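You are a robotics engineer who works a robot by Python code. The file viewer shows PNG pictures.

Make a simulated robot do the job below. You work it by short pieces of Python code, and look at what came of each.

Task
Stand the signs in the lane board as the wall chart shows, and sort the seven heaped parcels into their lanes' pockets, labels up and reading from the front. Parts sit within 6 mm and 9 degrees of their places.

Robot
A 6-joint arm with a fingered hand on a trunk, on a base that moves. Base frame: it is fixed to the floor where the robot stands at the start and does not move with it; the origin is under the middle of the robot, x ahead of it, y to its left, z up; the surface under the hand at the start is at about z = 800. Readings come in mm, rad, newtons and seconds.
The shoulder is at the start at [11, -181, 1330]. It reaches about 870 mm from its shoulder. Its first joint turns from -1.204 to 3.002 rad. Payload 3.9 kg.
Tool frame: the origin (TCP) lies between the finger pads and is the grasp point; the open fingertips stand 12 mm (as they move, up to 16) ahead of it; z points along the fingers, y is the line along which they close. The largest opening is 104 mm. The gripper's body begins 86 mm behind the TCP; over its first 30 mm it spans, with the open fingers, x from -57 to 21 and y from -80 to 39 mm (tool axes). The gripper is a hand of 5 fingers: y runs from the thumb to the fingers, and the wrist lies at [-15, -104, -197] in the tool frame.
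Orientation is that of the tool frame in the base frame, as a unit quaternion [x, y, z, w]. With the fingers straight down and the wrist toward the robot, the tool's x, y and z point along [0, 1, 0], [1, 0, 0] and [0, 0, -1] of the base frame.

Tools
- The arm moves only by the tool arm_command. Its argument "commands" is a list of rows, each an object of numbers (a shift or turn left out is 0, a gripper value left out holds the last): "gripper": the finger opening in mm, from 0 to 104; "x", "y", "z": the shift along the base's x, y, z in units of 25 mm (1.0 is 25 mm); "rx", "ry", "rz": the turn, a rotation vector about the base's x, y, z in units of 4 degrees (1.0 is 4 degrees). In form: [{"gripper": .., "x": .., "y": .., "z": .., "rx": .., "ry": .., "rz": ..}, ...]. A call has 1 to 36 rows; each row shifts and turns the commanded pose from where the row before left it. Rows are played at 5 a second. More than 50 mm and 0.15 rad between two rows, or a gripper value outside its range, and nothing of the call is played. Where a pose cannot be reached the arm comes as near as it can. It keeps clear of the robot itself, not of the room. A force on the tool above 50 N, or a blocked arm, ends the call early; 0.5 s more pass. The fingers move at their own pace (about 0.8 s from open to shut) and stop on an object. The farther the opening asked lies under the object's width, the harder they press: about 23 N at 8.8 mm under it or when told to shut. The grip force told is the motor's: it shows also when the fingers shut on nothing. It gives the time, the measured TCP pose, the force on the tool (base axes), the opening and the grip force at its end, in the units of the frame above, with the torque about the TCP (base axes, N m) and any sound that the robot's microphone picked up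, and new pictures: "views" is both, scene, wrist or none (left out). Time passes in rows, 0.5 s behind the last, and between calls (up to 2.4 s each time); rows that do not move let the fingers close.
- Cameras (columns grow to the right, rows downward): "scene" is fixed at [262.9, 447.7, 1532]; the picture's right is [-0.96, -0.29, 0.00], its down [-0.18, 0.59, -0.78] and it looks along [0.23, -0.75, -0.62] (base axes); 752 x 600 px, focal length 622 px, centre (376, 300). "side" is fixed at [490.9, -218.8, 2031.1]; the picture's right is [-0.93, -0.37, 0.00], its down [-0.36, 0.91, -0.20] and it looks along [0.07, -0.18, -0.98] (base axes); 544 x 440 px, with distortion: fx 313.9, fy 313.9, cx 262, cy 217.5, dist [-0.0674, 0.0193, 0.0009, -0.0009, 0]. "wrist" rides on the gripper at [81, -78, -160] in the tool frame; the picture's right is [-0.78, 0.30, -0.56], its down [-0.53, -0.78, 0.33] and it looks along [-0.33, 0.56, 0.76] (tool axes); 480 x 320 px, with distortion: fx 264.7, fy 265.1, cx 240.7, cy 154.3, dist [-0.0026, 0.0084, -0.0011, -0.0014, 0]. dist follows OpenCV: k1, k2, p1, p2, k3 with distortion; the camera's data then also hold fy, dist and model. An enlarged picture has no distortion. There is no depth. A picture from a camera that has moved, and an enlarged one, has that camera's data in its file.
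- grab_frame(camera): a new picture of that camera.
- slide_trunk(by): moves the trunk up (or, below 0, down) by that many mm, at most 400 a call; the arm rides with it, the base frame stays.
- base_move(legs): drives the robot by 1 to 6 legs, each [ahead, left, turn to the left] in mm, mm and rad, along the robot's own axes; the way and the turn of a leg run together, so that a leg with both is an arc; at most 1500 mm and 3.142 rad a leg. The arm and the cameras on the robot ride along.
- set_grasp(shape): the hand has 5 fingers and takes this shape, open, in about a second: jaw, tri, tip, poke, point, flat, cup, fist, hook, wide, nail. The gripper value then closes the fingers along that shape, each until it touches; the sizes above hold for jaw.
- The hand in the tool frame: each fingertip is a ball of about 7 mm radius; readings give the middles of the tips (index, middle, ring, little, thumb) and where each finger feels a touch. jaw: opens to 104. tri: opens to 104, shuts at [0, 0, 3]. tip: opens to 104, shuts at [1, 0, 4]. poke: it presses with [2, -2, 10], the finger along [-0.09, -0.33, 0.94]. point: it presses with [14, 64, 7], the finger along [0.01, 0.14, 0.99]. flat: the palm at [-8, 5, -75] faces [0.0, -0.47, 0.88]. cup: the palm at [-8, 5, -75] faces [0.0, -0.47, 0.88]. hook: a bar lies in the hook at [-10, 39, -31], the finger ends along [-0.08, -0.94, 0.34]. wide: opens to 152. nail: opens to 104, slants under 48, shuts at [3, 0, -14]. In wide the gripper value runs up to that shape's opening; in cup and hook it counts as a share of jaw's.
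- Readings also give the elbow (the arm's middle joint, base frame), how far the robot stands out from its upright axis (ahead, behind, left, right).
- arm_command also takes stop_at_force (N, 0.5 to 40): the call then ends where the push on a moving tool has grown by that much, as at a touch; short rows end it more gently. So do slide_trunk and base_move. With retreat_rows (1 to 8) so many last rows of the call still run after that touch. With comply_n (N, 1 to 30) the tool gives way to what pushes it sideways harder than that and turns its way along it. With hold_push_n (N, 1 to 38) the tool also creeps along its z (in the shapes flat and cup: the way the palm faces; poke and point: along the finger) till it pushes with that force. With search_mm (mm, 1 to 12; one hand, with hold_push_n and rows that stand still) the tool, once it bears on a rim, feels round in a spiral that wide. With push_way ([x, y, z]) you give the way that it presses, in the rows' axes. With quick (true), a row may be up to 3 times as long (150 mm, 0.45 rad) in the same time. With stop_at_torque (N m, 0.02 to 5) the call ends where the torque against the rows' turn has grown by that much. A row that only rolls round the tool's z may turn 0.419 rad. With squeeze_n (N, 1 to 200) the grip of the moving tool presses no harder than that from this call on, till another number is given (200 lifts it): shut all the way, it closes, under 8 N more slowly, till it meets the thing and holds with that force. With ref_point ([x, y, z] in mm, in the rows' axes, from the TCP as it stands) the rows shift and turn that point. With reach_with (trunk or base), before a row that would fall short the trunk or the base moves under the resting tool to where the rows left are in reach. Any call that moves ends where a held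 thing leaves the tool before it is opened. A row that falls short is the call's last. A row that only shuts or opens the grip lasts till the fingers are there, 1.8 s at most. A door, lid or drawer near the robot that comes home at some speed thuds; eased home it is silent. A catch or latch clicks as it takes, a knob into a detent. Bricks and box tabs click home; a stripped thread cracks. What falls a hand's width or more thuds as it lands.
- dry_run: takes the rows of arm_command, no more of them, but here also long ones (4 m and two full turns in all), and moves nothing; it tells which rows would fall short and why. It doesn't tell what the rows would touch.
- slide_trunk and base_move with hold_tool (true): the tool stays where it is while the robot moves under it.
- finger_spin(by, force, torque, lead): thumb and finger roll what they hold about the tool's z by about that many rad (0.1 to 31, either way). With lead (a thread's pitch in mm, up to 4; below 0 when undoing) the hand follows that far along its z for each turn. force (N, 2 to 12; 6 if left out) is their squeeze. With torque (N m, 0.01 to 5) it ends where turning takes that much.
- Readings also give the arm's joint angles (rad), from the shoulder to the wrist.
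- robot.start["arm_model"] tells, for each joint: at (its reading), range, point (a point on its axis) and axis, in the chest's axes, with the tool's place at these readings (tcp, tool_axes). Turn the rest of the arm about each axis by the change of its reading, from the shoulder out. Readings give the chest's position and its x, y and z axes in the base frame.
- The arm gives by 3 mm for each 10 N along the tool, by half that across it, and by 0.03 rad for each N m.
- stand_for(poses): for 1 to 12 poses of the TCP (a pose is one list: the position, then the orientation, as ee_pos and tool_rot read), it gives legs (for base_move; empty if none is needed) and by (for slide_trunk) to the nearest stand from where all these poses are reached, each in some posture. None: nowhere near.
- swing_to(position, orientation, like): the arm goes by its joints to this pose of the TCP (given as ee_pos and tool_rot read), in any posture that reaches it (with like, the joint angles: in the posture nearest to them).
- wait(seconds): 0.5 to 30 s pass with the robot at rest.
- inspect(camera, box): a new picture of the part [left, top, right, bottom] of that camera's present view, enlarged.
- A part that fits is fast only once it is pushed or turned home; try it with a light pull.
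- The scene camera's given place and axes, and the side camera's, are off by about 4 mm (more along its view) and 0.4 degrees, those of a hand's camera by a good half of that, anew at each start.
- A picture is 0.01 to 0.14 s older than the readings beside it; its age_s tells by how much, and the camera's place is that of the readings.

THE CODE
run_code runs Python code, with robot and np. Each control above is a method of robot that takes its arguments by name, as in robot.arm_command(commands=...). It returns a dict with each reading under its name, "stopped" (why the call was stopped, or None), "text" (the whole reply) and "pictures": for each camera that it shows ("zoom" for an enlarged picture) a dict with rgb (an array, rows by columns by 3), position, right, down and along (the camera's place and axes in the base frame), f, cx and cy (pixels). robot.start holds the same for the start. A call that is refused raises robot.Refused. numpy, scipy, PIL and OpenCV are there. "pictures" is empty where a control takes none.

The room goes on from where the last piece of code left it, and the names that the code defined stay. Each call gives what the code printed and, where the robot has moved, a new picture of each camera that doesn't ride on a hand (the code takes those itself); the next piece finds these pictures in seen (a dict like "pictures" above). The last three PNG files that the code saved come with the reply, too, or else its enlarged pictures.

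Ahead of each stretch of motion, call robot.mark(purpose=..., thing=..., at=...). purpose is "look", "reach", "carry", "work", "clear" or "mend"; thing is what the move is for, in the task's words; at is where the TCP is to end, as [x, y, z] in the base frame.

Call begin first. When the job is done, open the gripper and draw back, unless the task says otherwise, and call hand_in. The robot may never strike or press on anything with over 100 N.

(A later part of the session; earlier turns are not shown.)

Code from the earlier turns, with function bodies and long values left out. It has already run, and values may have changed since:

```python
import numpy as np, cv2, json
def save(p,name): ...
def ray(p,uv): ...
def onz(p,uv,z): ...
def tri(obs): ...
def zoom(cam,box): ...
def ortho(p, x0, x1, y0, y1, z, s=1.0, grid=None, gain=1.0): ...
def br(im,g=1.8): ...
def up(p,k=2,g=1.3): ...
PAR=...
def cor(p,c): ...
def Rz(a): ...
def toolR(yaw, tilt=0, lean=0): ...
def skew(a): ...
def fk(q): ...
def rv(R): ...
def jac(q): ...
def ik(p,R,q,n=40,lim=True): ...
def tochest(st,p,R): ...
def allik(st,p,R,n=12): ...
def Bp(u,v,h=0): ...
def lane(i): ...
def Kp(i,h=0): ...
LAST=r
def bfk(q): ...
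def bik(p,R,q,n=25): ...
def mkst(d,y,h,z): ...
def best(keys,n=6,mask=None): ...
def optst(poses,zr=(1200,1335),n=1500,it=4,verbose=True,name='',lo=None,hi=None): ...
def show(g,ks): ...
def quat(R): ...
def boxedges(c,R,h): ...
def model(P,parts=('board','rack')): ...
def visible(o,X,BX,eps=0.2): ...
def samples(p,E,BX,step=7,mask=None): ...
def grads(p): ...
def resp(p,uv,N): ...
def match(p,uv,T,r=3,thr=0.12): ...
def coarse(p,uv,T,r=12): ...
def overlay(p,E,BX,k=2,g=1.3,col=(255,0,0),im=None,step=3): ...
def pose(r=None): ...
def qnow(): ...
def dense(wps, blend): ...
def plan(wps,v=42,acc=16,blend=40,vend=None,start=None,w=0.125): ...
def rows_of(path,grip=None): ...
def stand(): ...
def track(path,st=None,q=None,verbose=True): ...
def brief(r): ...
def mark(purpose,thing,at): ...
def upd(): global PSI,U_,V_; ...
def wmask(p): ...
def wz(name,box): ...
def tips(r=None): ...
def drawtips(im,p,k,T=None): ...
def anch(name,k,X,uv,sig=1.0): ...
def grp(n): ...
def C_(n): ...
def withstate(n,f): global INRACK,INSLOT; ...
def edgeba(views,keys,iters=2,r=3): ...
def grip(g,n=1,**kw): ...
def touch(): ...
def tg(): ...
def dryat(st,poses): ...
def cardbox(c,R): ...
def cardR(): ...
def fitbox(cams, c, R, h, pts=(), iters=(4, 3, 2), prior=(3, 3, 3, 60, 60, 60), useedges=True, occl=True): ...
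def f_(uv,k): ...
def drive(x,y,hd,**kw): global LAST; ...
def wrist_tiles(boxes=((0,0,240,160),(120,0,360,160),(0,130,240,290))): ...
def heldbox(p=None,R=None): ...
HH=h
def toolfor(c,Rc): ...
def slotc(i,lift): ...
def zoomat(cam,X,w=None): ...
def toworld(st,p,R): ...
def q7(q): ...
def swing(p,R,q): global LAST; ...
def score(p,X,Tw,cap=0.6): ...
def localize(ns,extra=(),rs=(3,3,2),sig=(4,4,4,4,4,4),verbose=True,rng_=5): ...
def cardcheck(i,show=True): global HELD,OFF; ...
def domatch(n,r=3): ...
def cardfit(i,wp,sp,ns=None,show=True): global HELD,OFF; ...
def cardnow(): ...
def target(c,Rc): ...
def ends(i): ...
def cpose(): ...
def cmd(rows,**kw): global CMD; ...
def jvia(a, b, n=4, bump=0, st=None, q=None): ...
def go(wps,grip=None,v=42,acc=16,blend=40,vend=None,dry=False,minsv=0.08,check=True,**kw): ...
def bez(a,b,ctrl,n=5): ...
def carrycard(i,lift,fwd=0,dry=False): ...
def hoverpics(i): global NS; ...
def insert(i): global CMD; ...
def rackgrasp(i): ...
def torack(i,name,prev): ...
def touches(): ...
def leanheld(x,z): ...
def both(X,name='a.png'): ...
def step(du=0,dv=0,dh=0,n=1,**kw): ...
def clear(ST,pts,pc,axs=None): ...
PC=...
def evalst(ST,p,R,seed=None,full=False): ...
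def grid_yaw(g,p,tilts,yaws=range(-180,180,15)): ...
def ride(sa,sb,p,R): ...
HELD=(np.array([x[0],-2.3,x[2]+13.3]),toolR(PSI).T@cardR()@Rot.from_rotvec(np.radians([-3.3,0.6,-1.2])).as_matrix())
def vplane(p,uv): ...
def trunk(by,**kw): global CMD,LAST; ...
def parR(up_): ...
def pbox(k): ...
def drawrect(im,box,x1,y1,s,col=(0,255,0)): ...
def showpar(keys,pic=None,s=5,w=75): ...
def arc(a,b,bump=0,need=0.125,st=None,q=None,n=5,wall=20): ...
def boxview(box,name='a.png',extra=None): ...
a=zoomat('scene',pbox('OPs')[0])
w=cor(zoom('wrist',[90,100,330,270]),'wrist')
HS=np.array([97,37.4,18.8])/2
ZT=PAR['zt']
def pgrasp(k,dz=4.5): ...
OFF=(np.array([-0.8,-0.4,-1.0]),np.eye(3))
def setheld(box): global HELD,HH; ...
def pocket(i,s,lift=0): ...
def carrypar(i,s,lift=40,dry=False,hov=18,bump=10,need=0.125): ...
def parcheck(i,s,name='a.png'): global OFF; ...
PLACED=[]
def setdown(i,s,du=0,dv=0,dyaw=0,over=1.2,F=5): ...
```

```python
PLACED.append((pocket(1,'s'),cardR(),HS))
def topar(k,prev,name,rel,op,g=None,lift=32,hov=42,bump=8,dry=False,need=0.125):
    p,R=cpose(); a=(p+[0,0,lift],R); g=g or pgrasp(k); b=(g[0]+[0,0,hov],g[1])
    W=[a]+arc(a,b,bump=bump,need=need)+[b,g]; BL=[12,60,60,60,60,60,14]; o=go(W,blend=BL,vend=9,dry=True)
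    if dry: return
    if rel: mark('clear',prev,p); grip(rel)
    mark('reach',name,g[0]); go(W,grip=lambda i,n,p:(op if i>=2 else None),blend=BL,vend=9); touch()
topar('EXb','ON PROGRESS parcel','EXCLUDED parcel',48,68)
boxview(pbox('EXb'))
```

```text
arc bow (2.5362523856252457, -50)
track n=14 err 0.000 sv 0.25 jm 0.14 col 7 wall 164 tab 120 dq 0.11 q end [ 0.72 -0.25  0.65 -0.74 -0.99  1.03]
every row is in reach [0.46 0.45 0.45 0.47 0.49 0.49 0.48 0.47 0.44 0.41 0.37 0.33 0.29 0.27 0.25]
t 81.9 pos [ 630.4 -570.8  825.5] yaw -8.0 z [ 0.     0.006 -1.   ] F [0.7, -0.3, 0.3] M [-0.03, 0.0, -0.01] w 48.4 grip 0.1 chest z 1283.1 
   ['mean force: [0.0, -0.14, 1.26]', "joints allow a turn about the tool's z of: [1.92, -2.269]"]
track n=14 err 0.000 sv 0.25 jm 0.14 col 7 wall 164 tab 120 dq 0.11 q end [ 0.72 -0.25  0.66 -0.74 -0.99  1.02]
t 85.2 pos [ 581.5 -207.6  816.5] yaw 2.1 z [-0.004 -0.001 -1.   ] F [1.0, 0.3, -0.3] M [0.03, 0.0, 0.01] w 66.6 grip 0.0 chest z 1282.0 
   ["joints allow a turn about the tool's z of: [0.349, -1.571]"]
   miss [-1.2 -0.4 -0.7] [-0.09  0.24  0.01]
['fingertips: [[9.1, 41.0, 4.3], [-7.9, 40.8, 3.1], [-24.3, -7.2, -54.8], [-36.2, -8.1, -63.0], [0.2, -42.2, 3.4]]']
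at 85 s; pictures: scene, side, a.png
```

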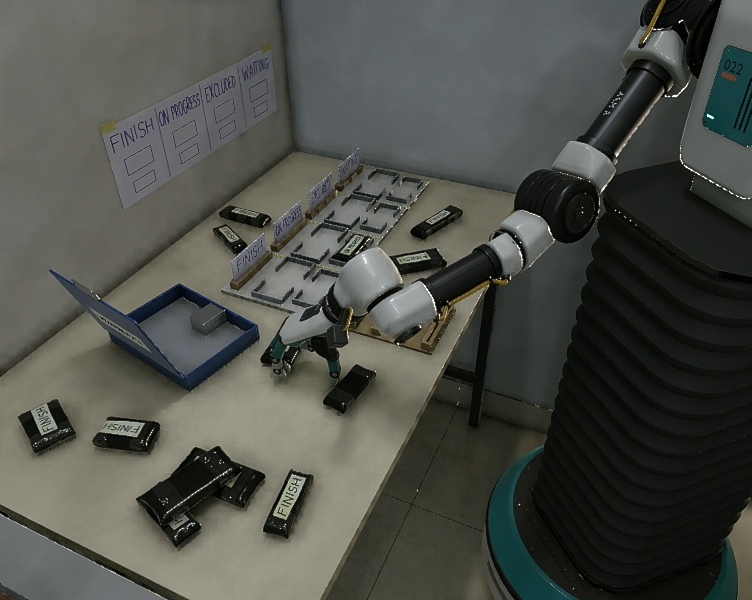

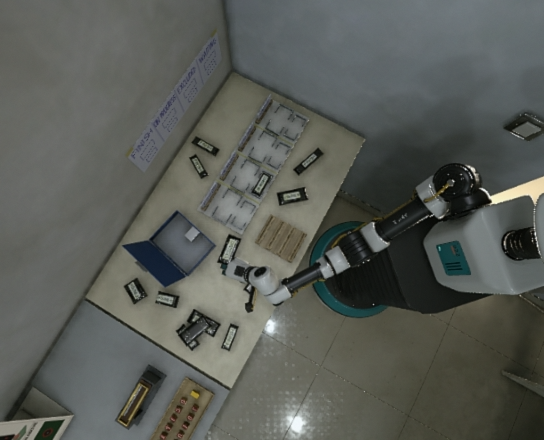

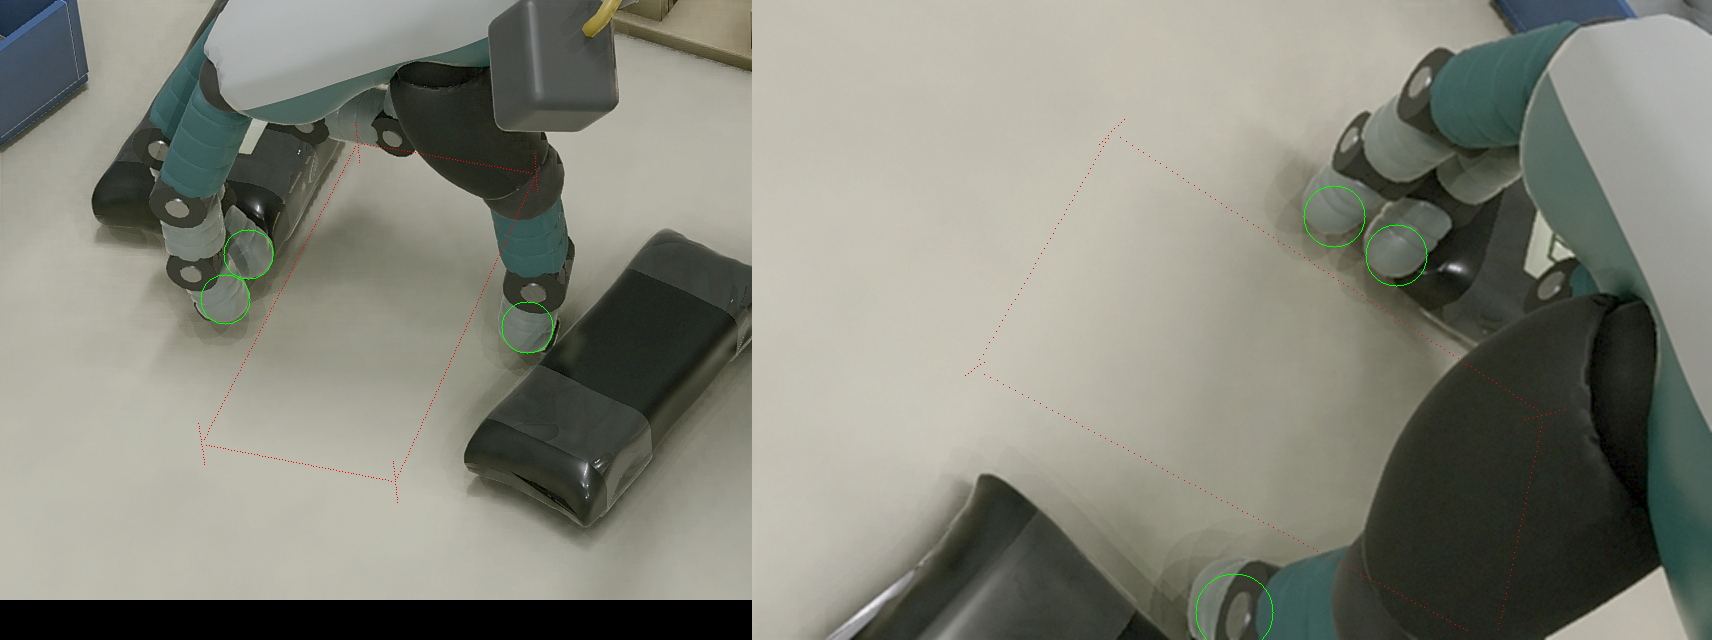

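```python
p1=zoomat('side',np.array([620,-260,812.])); save(ortho(p1,500,740,-380,-140,ZT+9.4,4,20,1.8),'a.png')
p2=zoomat('scene',np.array([640,-280,812.])); save(up(p2,1.3,1.7),'b.png')
def whole():
    a=cor(zoom('side',[180,85,340,245]),'side'); b=cor(zoom('side',[110,190,320,380]),'side')
    A=ortho(a,330,1000,-1000,200,815,1.3,100,1.6); B=ortho(b,330,1000,-1000,200,815,1.3,100,1.6); n=int(1.3*560); A[:,:n]=B[:,:n]; return A
save(whole(),'c.png'); print(LAST['text'])
```

```text
t: 85.2
ee_pos: [581.5, -207.6, 816.5]
tool_rot: [0.694, 0.72, -0.002, -0.001]
wrist_force: [1.0, 0.3, -0.3]
moment: [0.03, 0.0, 0.01]
width: 66.6
finger_force: 0.0
shape: tri
fingertips: [[9.1, 41.0, 4.3], [-7.9, 40.8, 3.1], [-24.3, -7.2, -54.8], [-36.2, -8.1, -63.0], [0.2, -42.2, 3.4]]
joint angles: [0.74, -0.255, 0.0, 0.665, -0.737, -1.007, 1.016]
elbow: [244.7, -420.1, 1061.9]
joints allow a turn about the tool's z of: [0.349, -1.571]
trunk travel left (down, up): [-385.0, 73.0]
robot x, y, heading: [-14.1, -494.9, 0.648]
stands out: [705.0, 306.0, 284.0, 284.0]
chest position: [-30.4, -509.6, 1282.0]
chest axes: [[0.7952, 0.6061, -0.0164], [-0.6061, 0.7954, 0.0013], [0.0138, 0.0089, 0.9999]]
at 85 s; pictures: a.png, b.png, c.png
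```

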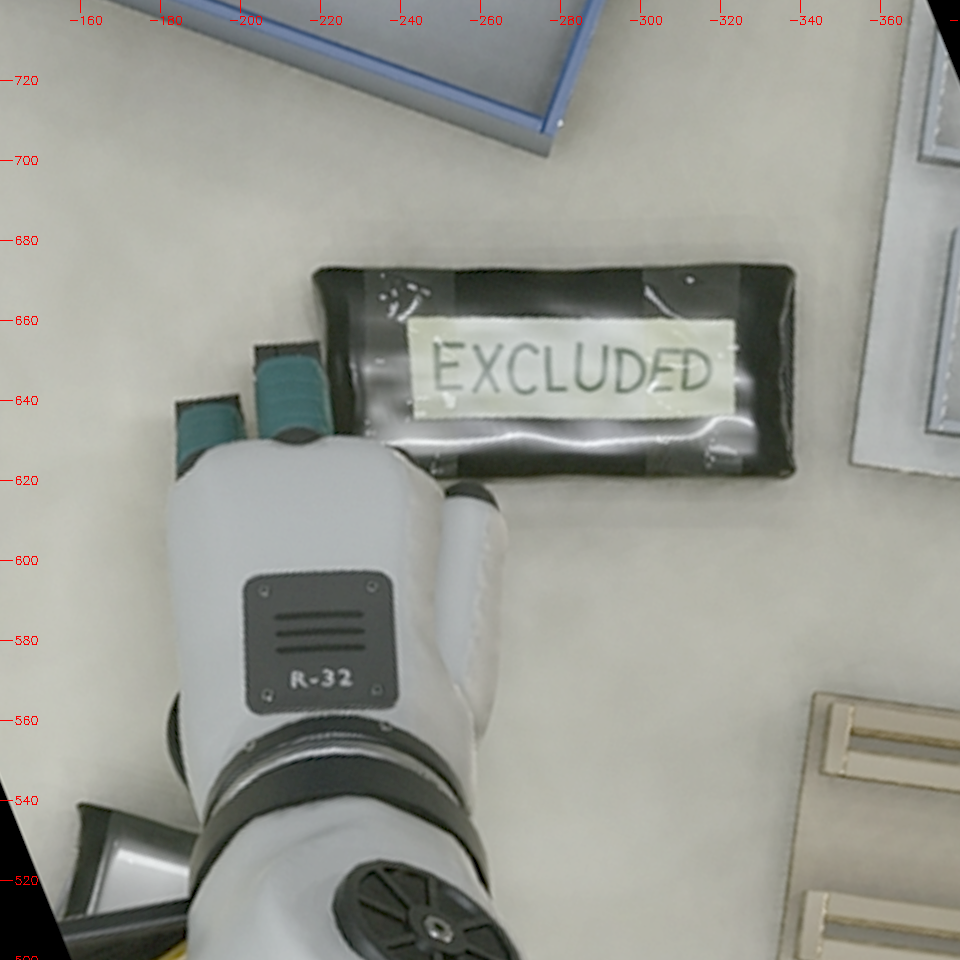

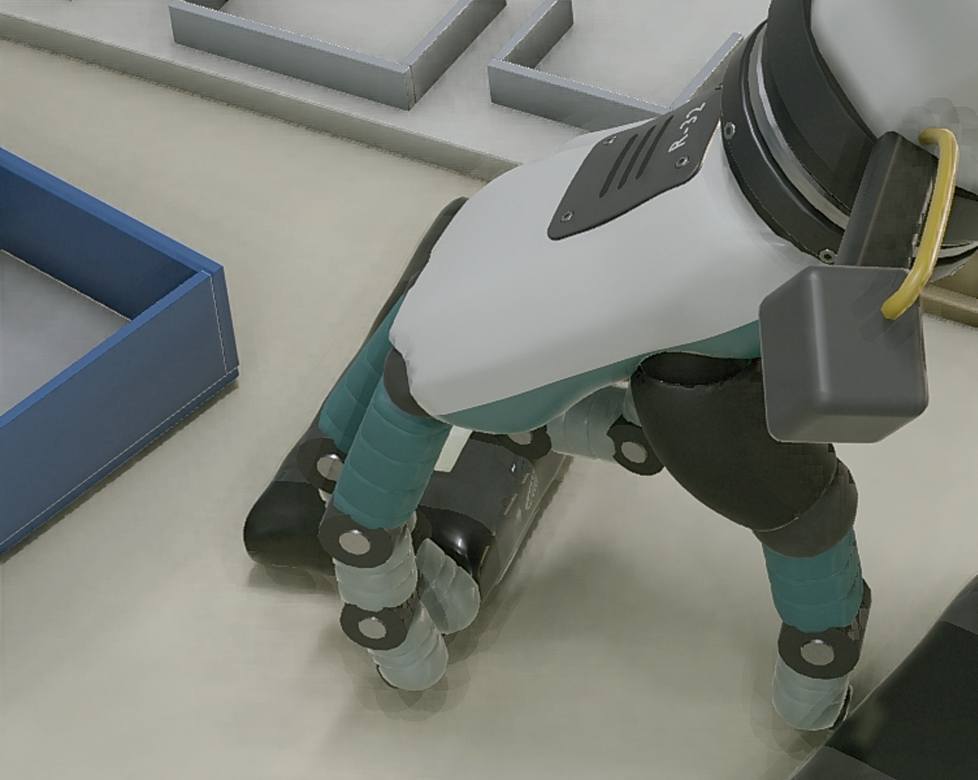

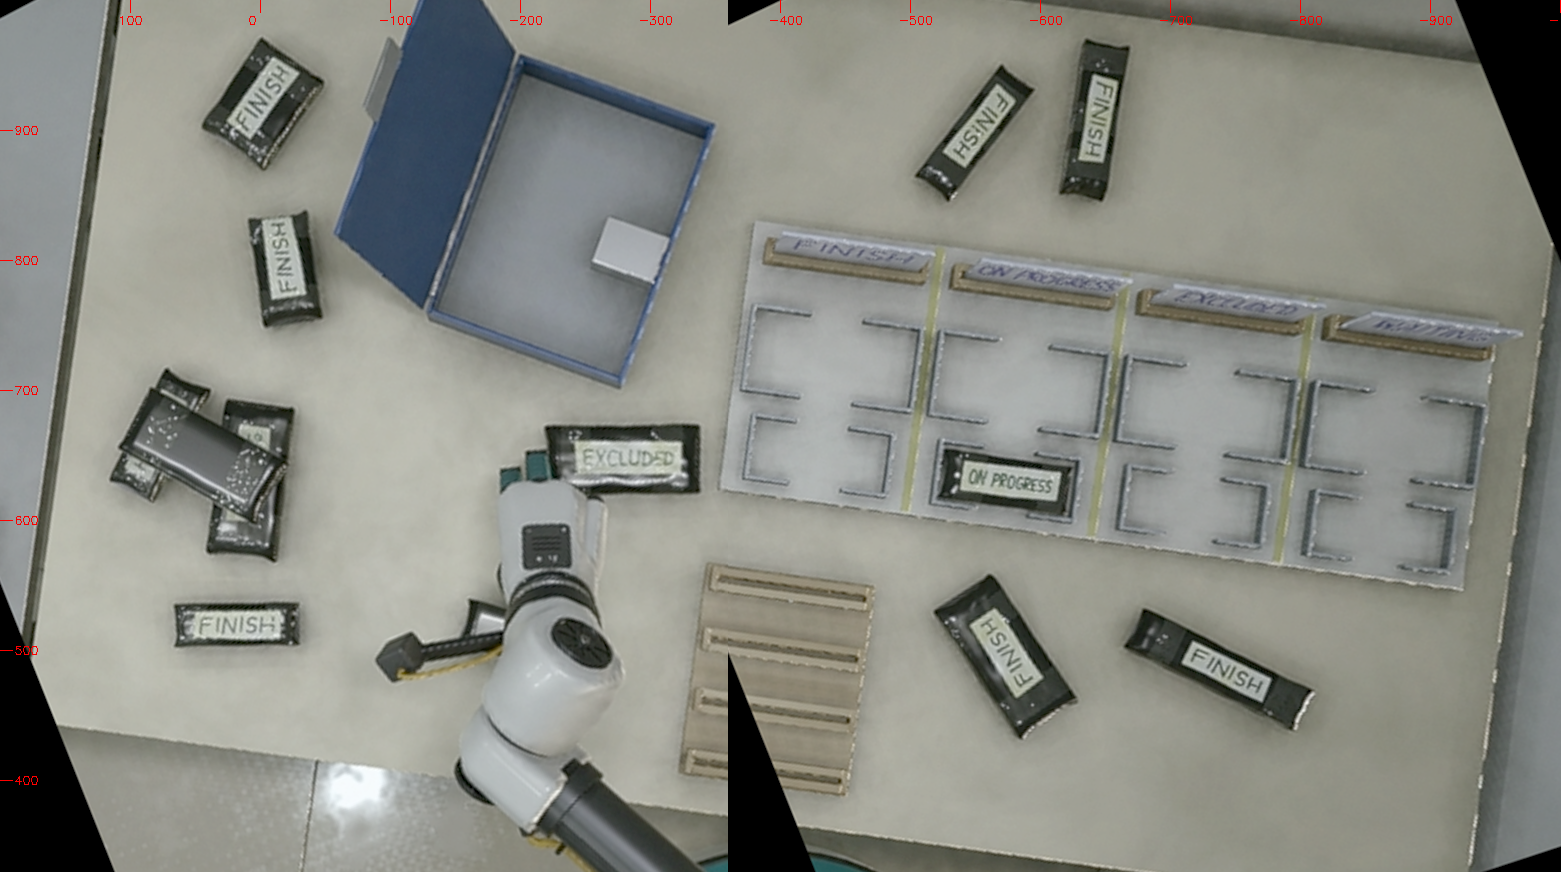

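```python
p,R=pose(); p=p+OFF[0]
def ontoolx(cam,uv,x0):
    o,d=ray(cam,uv); ol=R.T@(o-p); dl=R.T@d; return (ol+dl*(x0-ol[0])/dl[0]).round(1)
for nm,uv,x0 in (('index DIP',(372,627),17),('index PIP',(353,541),17.5),('middle PIP',(328,467),0.5),('thumb IP',(817,652),8),('ring DIP',(633,452),-18),('ring PIP',(521,436),-18)): print(nm,ontoolx(p2,f_(uv,1.3),x0))
B0=onz(p2,f_((239,375),1.3),ZT); o,d=ray(p2,f_((222,267),1.3)); t_=((B0-o)[:2]@d[:2])/(d[:2]@d[:2]); print('box corner',B0.round(1),(o+t_*d).round(1))
PC['EXb']=(647,-278.8,ZT+9.4,0.3); save(showpar(['EXb'],s=4),'a.png')
```

```text
index DIP [ 17.   46.8 -10.9]
index PIP [ 17.5  47.8 -35.4]
middle PIP [  0.5  59.9 -37.9]
thumb IP [  8.  -46.8 -17.4]
ring DIP [-18.    0.  -38.8]
ring PIP [-18.   24.6 -37.9]
box corner [ 702.5 -278.6  802.5] [ 702.4 -278.7  834.6]
at 85 s; pictures: a.png
```

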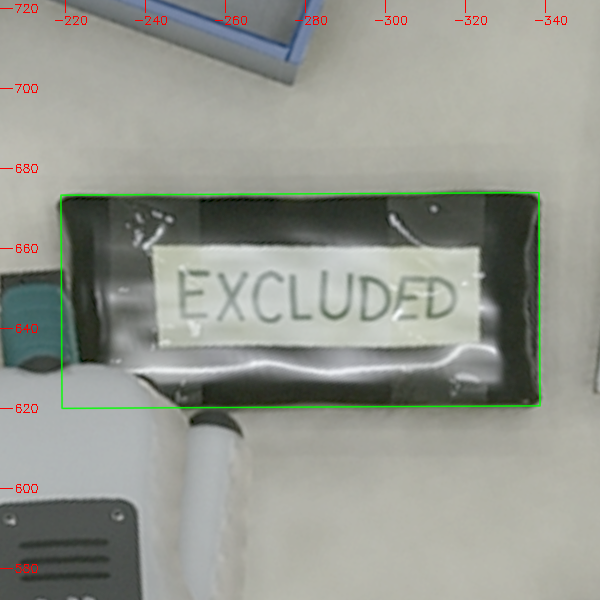

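```python
p,R=cpose(); g=(np.array([632.2,-280.0,ZT+9.4+5.3]),toolR(0.3)); a=(p+[0,0,36],R); b=(g[0]+[0,0,40],g[1])
mark('mend','EXCLUDED parcel',g[0])
go([a,b],grip=lambda i,n,p:(94 if i>=2 else None),blend=14,acc=12,vend=10); touch()
p3=zoomat('side',pbox('EXb')[0]); save(showpar(['EXb'],s=4),'b.png')
boxview(pbox('EXb'))
```

```text
track n=6 err 0.000 sv 0.25 jm 0.14 col 21 wall 340 tab 124 dq 0.09 q end [ 0.67 -0.12  0.94 -0.54 -1.14  0.81]
t 86.8 pos [ 633.5 -280.6  857.1] yaw 0.5 z [-0.006  0.003 -1.   ] F [-0.3, -0.4, 0.4] M [0.04, -0.01, -0.02] w 92.9 grip 0.1 chest z 1282.6 
   ["joints allow a turn about the tool's z of: [0.698, -1.571]"]
   miss [ 1.3 -0.6 -0.1] [0.16 0.32 0.19]
['fingertips: [[8.8, 53.9, 3.6], [-8.5, 53.2, 2.7], [-24.3, -7.2, -54.8], [-36.2, -8.1, -63.0], [0.3, -54.6, 2.9]]']
at 87 s; pictures: scene, side, b.png, a.png
```

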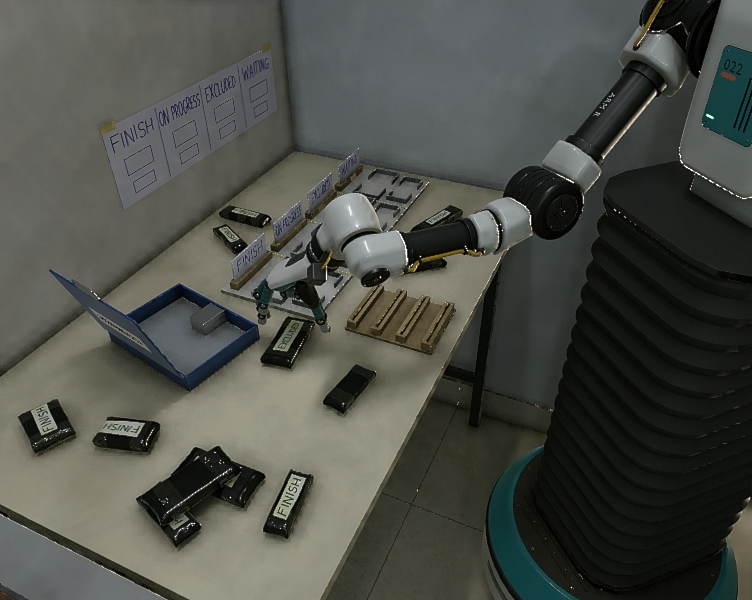

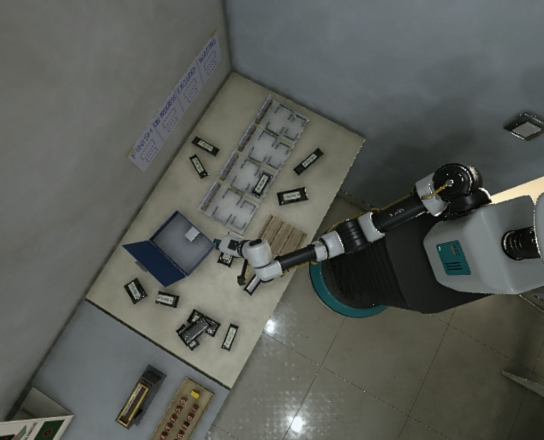

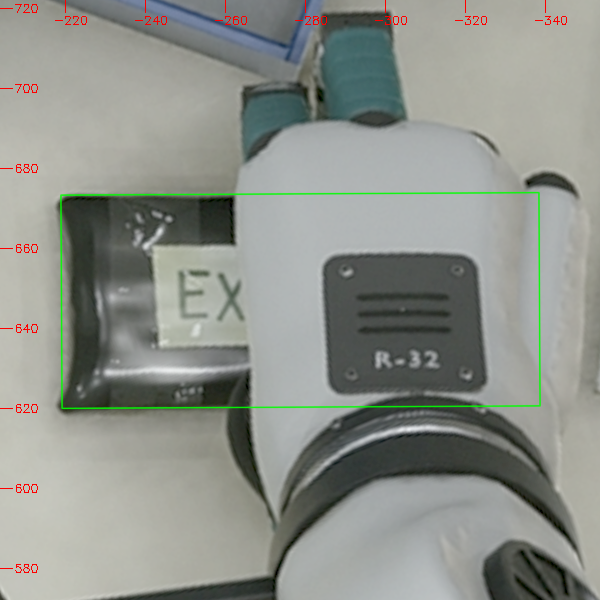

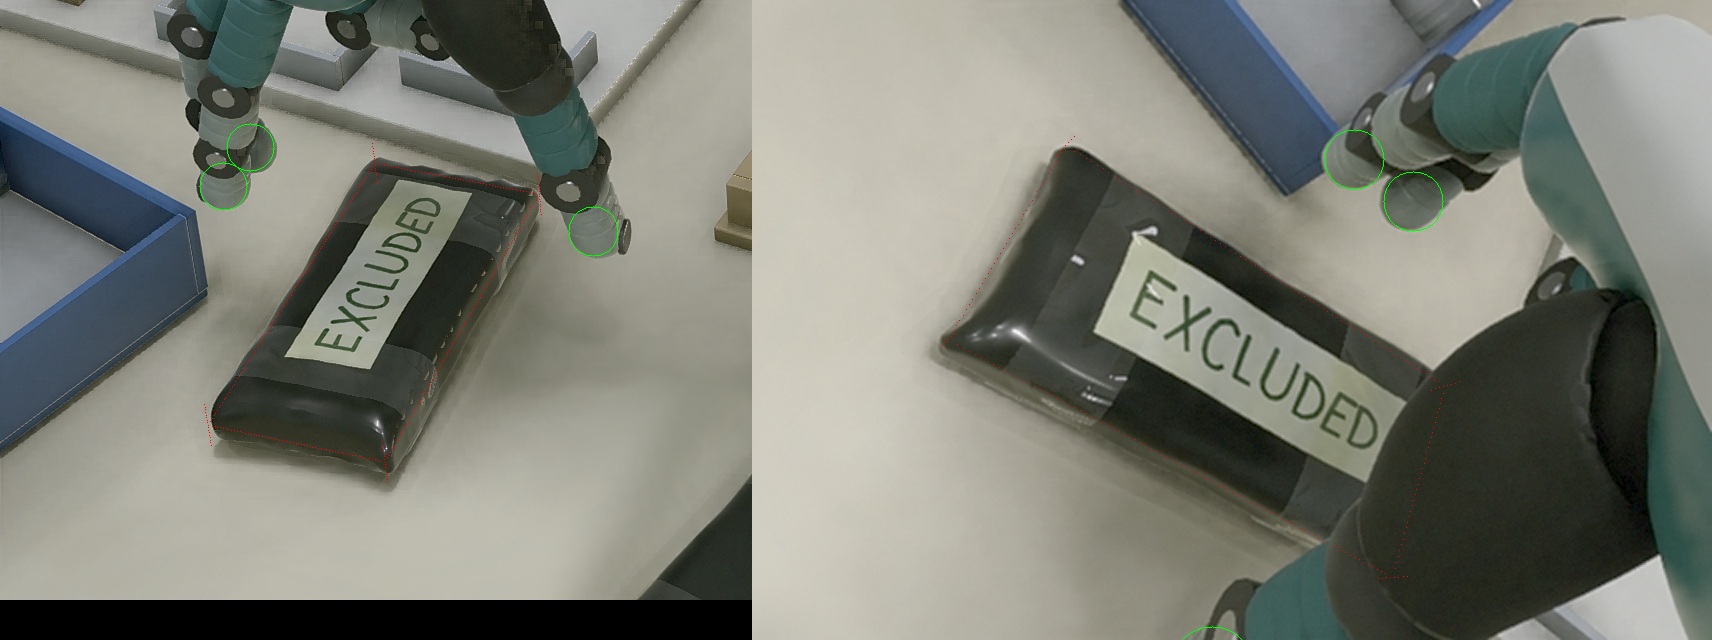

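```python
r=go([(g[0]+[-0.5,0,0],g[1])],acc=8,v=10,stop_at_force=6)
if not r['stopped']:
    grip(0,squeeze_n=15); touch()
boxview(pbox('EXb'))
```

```text
track n=5 err 0.000 sv 0.30 jm 0.28 col 30 wall 339 tab 124 dq 0.03 q end [ 0.67 -0.11  0.79 -0.57 -1.01  0.89]
t 89.0 pos [ 631.7 -280.   816.8] yaw 0.5 z [-0.006 -0.    -1.   ] F [0.0, 0.2, -0.3] M [0.01, 0.0, -0.02] w 92.9 grip 0.1 chest z 1282.6 
   ["joints allow a turn about the tool's z of: [0.524, -1.396]"]
   miss [ 0.   0.  -0.4] [-0.    0.32  0.19]
t 91.3 pos [ 631.9 -279.8  817. ] yaw 0.5 z [-0.006 -0.    -1.   ] F [0.6, -0.1, 0.5] M [0.04, 0.0, -0.01] w 46.2 grip 15.3 chest z 1282.6 
   ['mean force: [0.21, -0.07, 0.07]', 'touch: [[9.2, 24.3, 3.8], [-8.1, 24.0, 4.2], -, -, [0.0, -29.8, 2.5]]', "joints allow a turn about the tool's z of: [0.524, -1.396]"]
['fingertips: [[9.3, 29.3, 4.1], [-7.9, 28.4, 4.4], [-25.5, -7.3, -61.1], [-36.3, -7.1, -65.8], [-0.5, -35.5, 2.7]]', 'touch: [[9.2, 24.3, 3.8], [-8.1, 24.0, 4.2], -, -, [0.0, -29.8, 2.5]]']
at 91 s; pictures: scene, side, a.png
```

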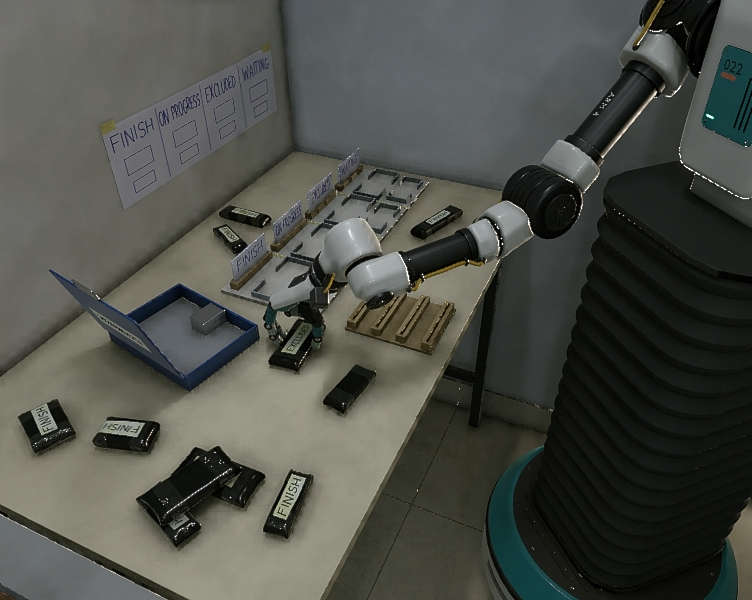

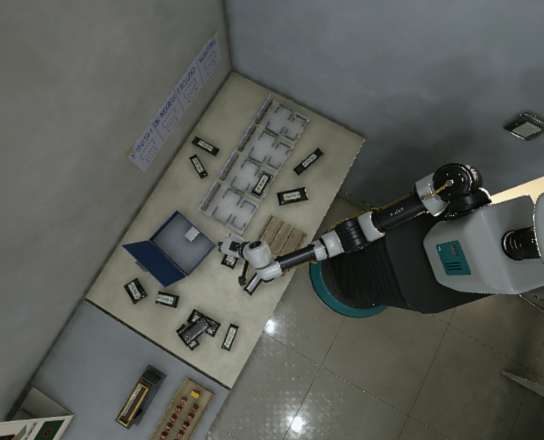

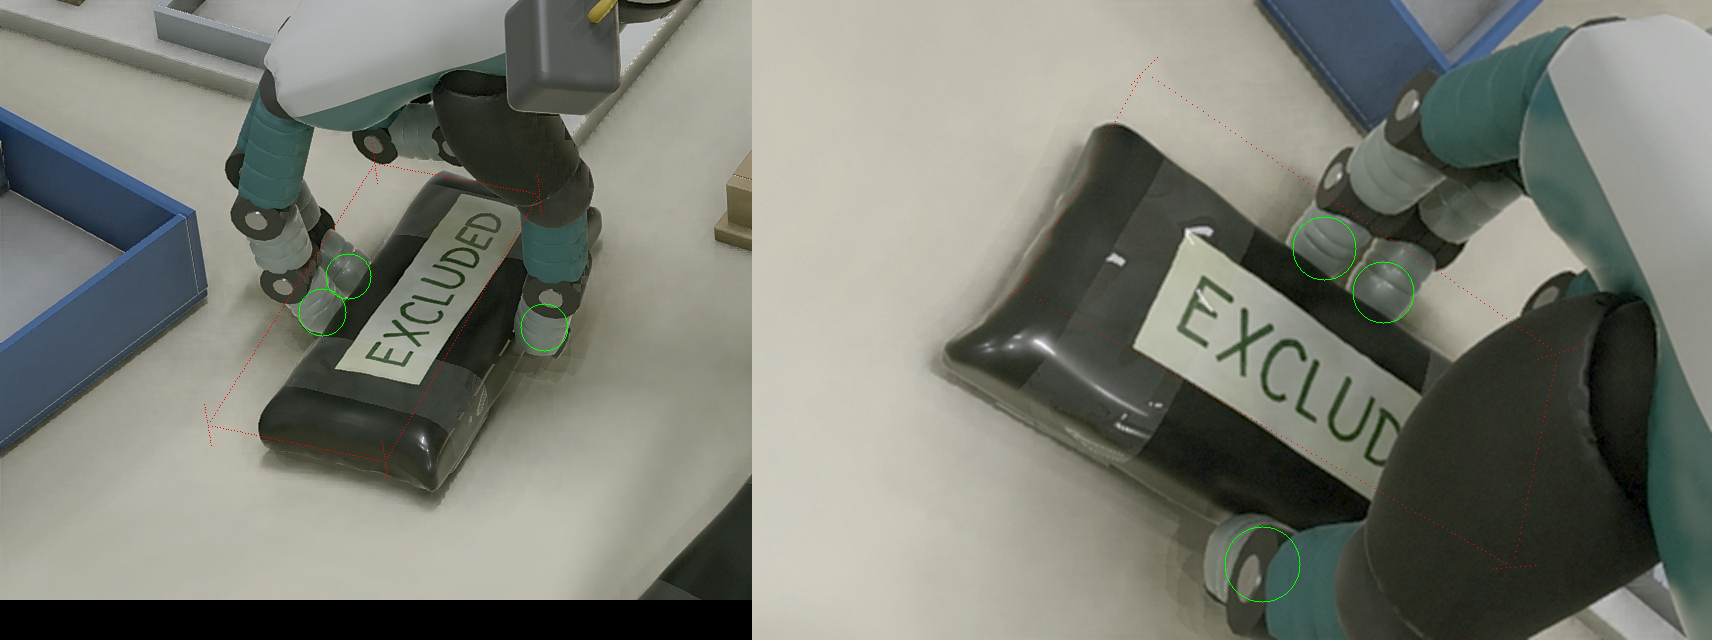

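```python
setheld(pbox('EXb'))
p,R=cpose(); t=target(pocket(2,'b',18),cardR()); a=(p+[0,0,50],R); b=(t[0]+[0,0,22],t[1]); W=[a]+arc(a,b,bump=8)+[b,t]
o=go(W,blend=[16]+[60]*5+[14],acc=12,vend=9,dry=True); P_=np.array([w[0] for w in go.path]); print(((P_-Bp(0,0))@cardR()).round())
```

```text
held [ 1.5 -2.8  5.4]
arc bow (1.8010712446896615, 0)
track n=16 err 0.000 sv 0.29 jm 0.28 col 22 wall 55 tab 124 dq 0.14 q end [-0.02  0.87  1.41  0.41 -0.96  0.84]
every row is in reach [0.3  0.32 0.35 0.4  0.44 0.47 0.48 0.49 0.48 0.46 0.43 0.39 0.35 0.32 0.29 0.3  0.31]
[[-73.  -2.   7.]
 [-73.  -2.  18.]
 [-73.  -2.  41.]
 [-50.   4.  58.]
 [-12.  14.  60.]
 [ 27.  24.  61.]
 [ 66.  34.  63.]
 [104.  45.  63.]
 [143.  55.  63.]
 [181.  65.  63.]
 [220.  75.  62.]
 [259.  86.  60.]
 [297.  96.  59.]
 [330. 104.  57.]
 [355. 111.  54.]
 [363. 113.  41.]
 [363. 113.  32.]]
at 91 s; pictures: scene, side
```

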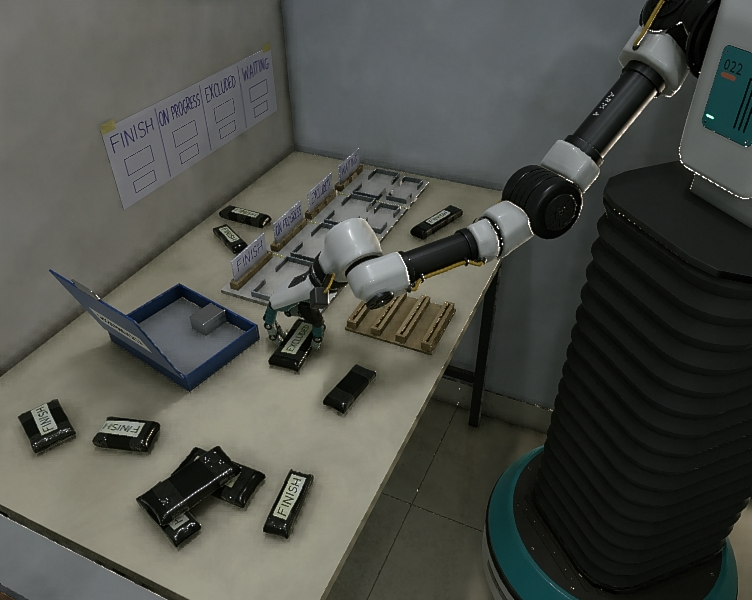

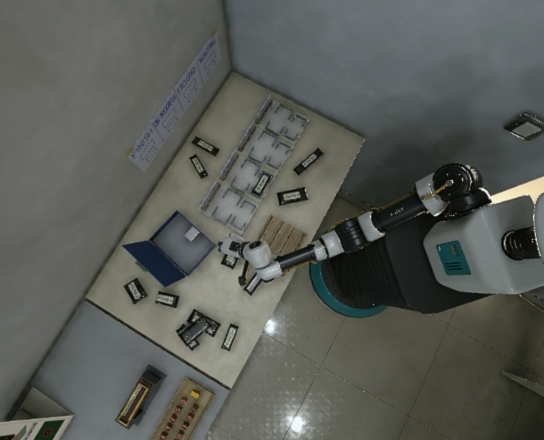

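```python
mark('carry','EXCLUDED parcel',target(pocket(2,'b'),cardR())[0]); go(W,blend=[16]+[60]*5+[14],acc=12,vend=9); touch()
def retouch():
    global HELD
    t=touches()
    if all(t[j] is not None for j in (0,1,4)): cl=HELD[0].copy(); cl[1]=0.5*cl[1]+0.5*((t[0][1]+t[1][1])/2+t[4][1])/2; HELD=(cl,HELD[1])
retouch(); parcheck(2,'b')
```

```text
track n=16 err 0.000 sv 0.29 jm 0.28 col 22 wall 55 tab 124 dq 0.14 q end [-0.02  0.87  1.41  0.41 -0.96  0.84]
t 95.0 pos [ 687.7 -726.2  843.9] yaw -7.5 z [-0.003 -0.003 -1.   ] F [0.0, 0.3, -0.4] M [-0.04, 0.01, 0.01] w 45.9 grip 14.5 chest z 1283.7 
   ['touch: [[8.9, 23.5, 4.2], [-8.9, 22.9, 4.3], -, -, [-0.1, -28.7, 3.4]]', "joints allow a turn about the tool's z of: [1.571, -1.396]"]
   miss [0.5 1.4 0.8] [-0.11  0.18  0.2 ]
['fingertips: [[9.3, 29.3, 4.1], [-8.6, 27.7, 4.1], [-25.5, -4.9, -65.4], [-37.6, -4.7, -70.2], [-0.5, -35.5, 2.7]]', 'touch: [[8.9, 23.5, 4.2], [-8.9, 22.9, 4.3], -, -, [-0.1, -28.7, 3.4]]']
localize w15 n 1527 med 0.25 TCP offset [-1.1 -0.5 -0.4] rot deg [-0.06  0.15 -0.11]
parcel in pocket frame [-1.5 -0.7 18. ] [-0.3 -0.3  0.1]
at 95 s; pictures: scene, side, a.png, b.png
```

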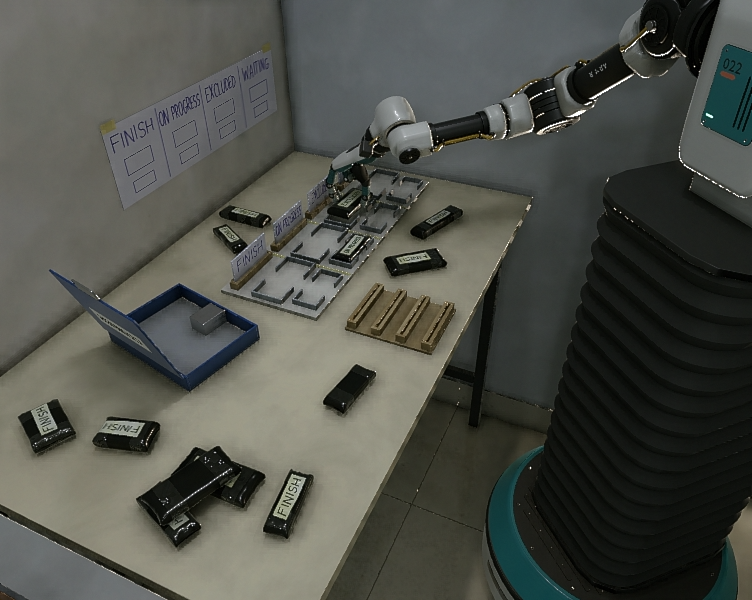

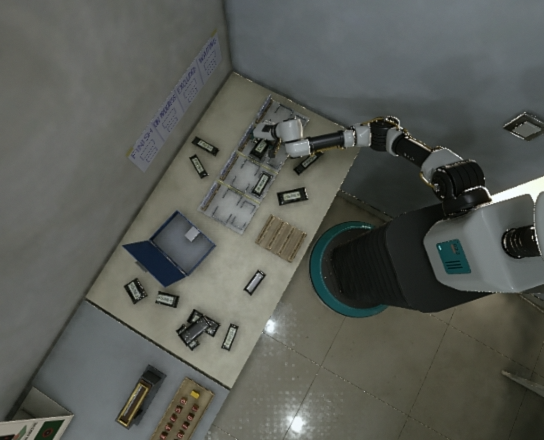

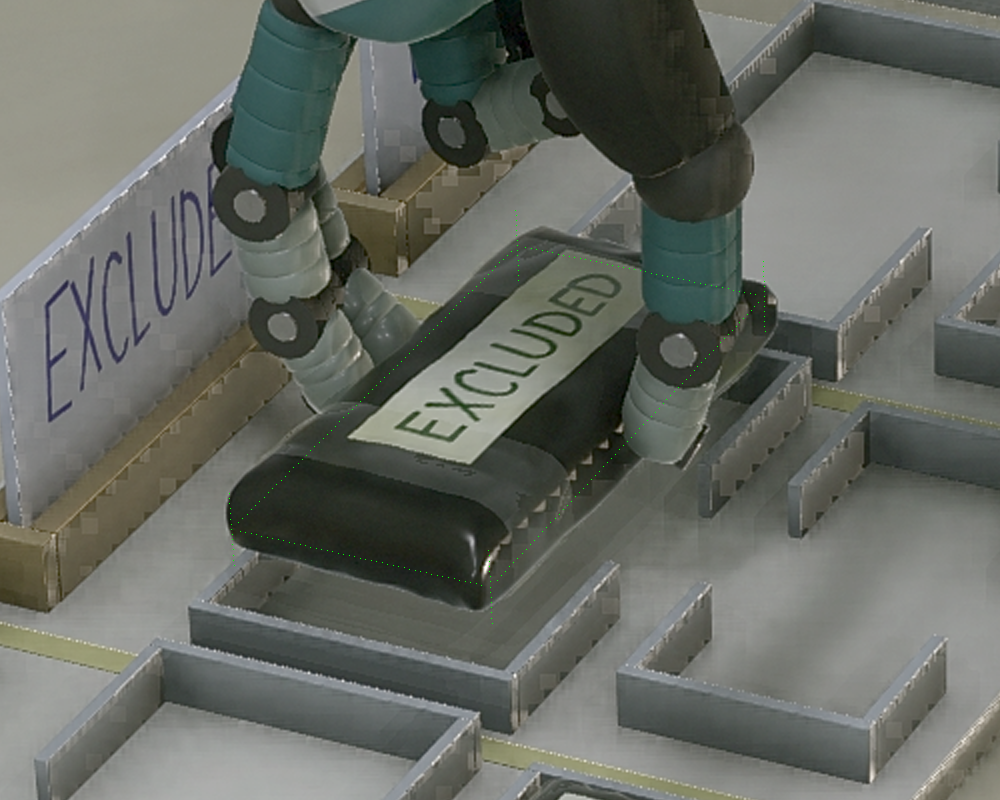

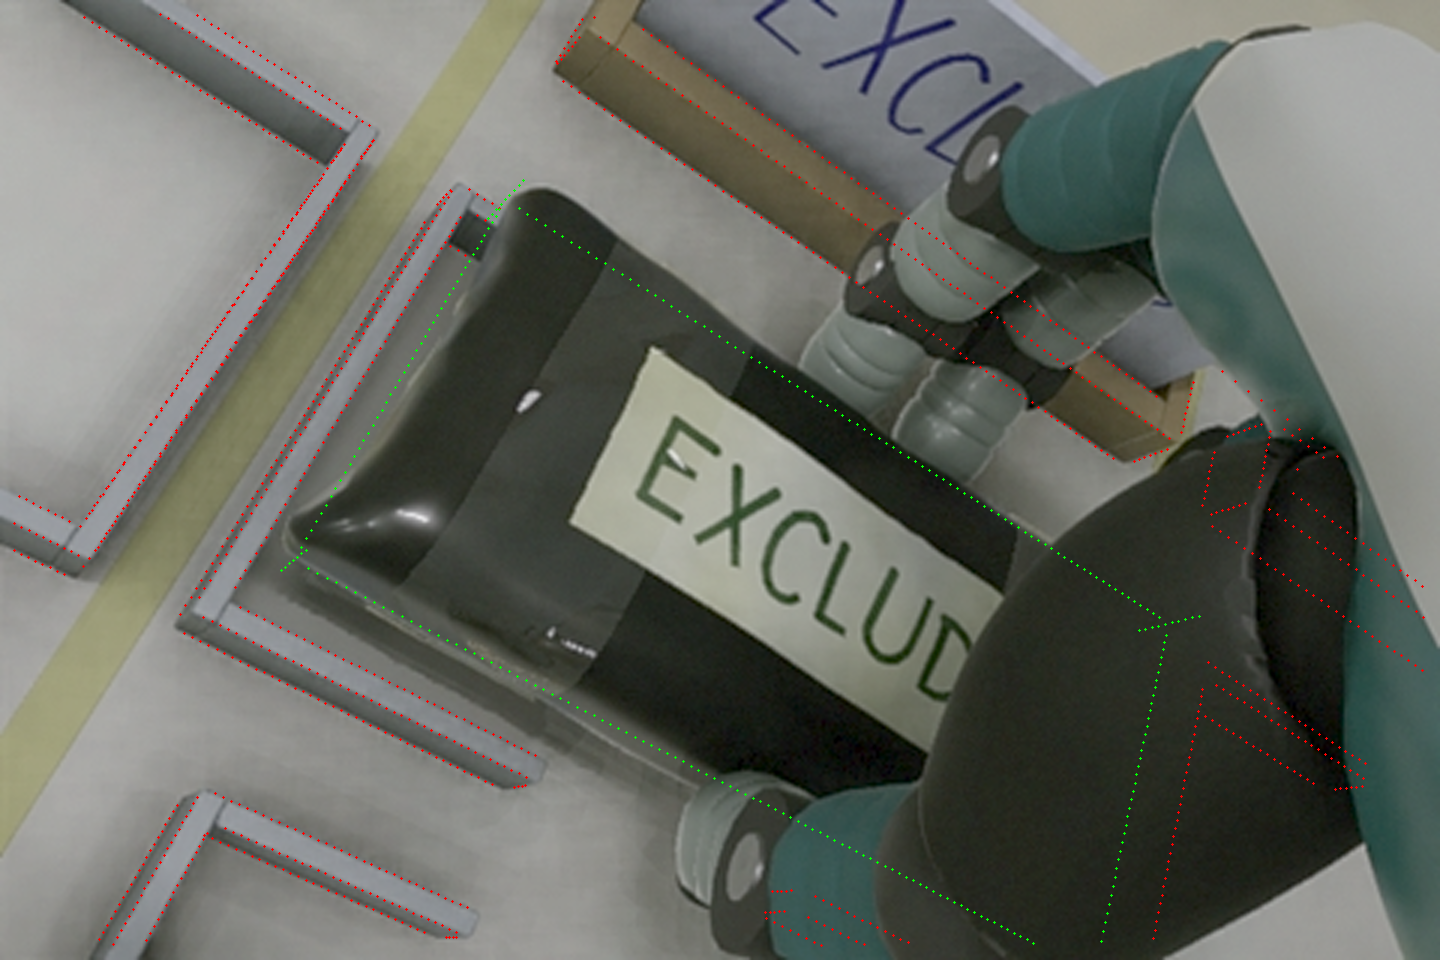

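```python
setdown(2,'b',dyaw=1.5,over=1.0)
def both2(X,name='a.png'): save(np.hstack([up(zoomat('scene',X),1,1.6),cv2.resize(br(zoom('wrist',[90,100,330,270])['rgb'],1.6),(900,600))]),name)
both2(pocket(2,'b')); save(showpar(['Xs'],s=4),'b.png')
```

```text
t 96.1 pos [ 687.8 -728.3  826. ] yaw -6.3 z [ 0.004  0.001 -1.   ] F [0.2, -1.2, 2.6] M [-0.01, 0.04, 0.01] w 45.9 grip 14.4 chest z 1283.7 
   ['touch: [[9.2, 24.1, 4.5], [-8.4, 22.8, 4.3], -, -, [-0.3, -29.6, 3.6]]', "joints allow a turn about the tool's z of: [1.571, -1.222]"]
   in pocket frame [ 0.6 -0.3  0.1]
at 96 s; pictures: scene, side, a.png, b.png
```

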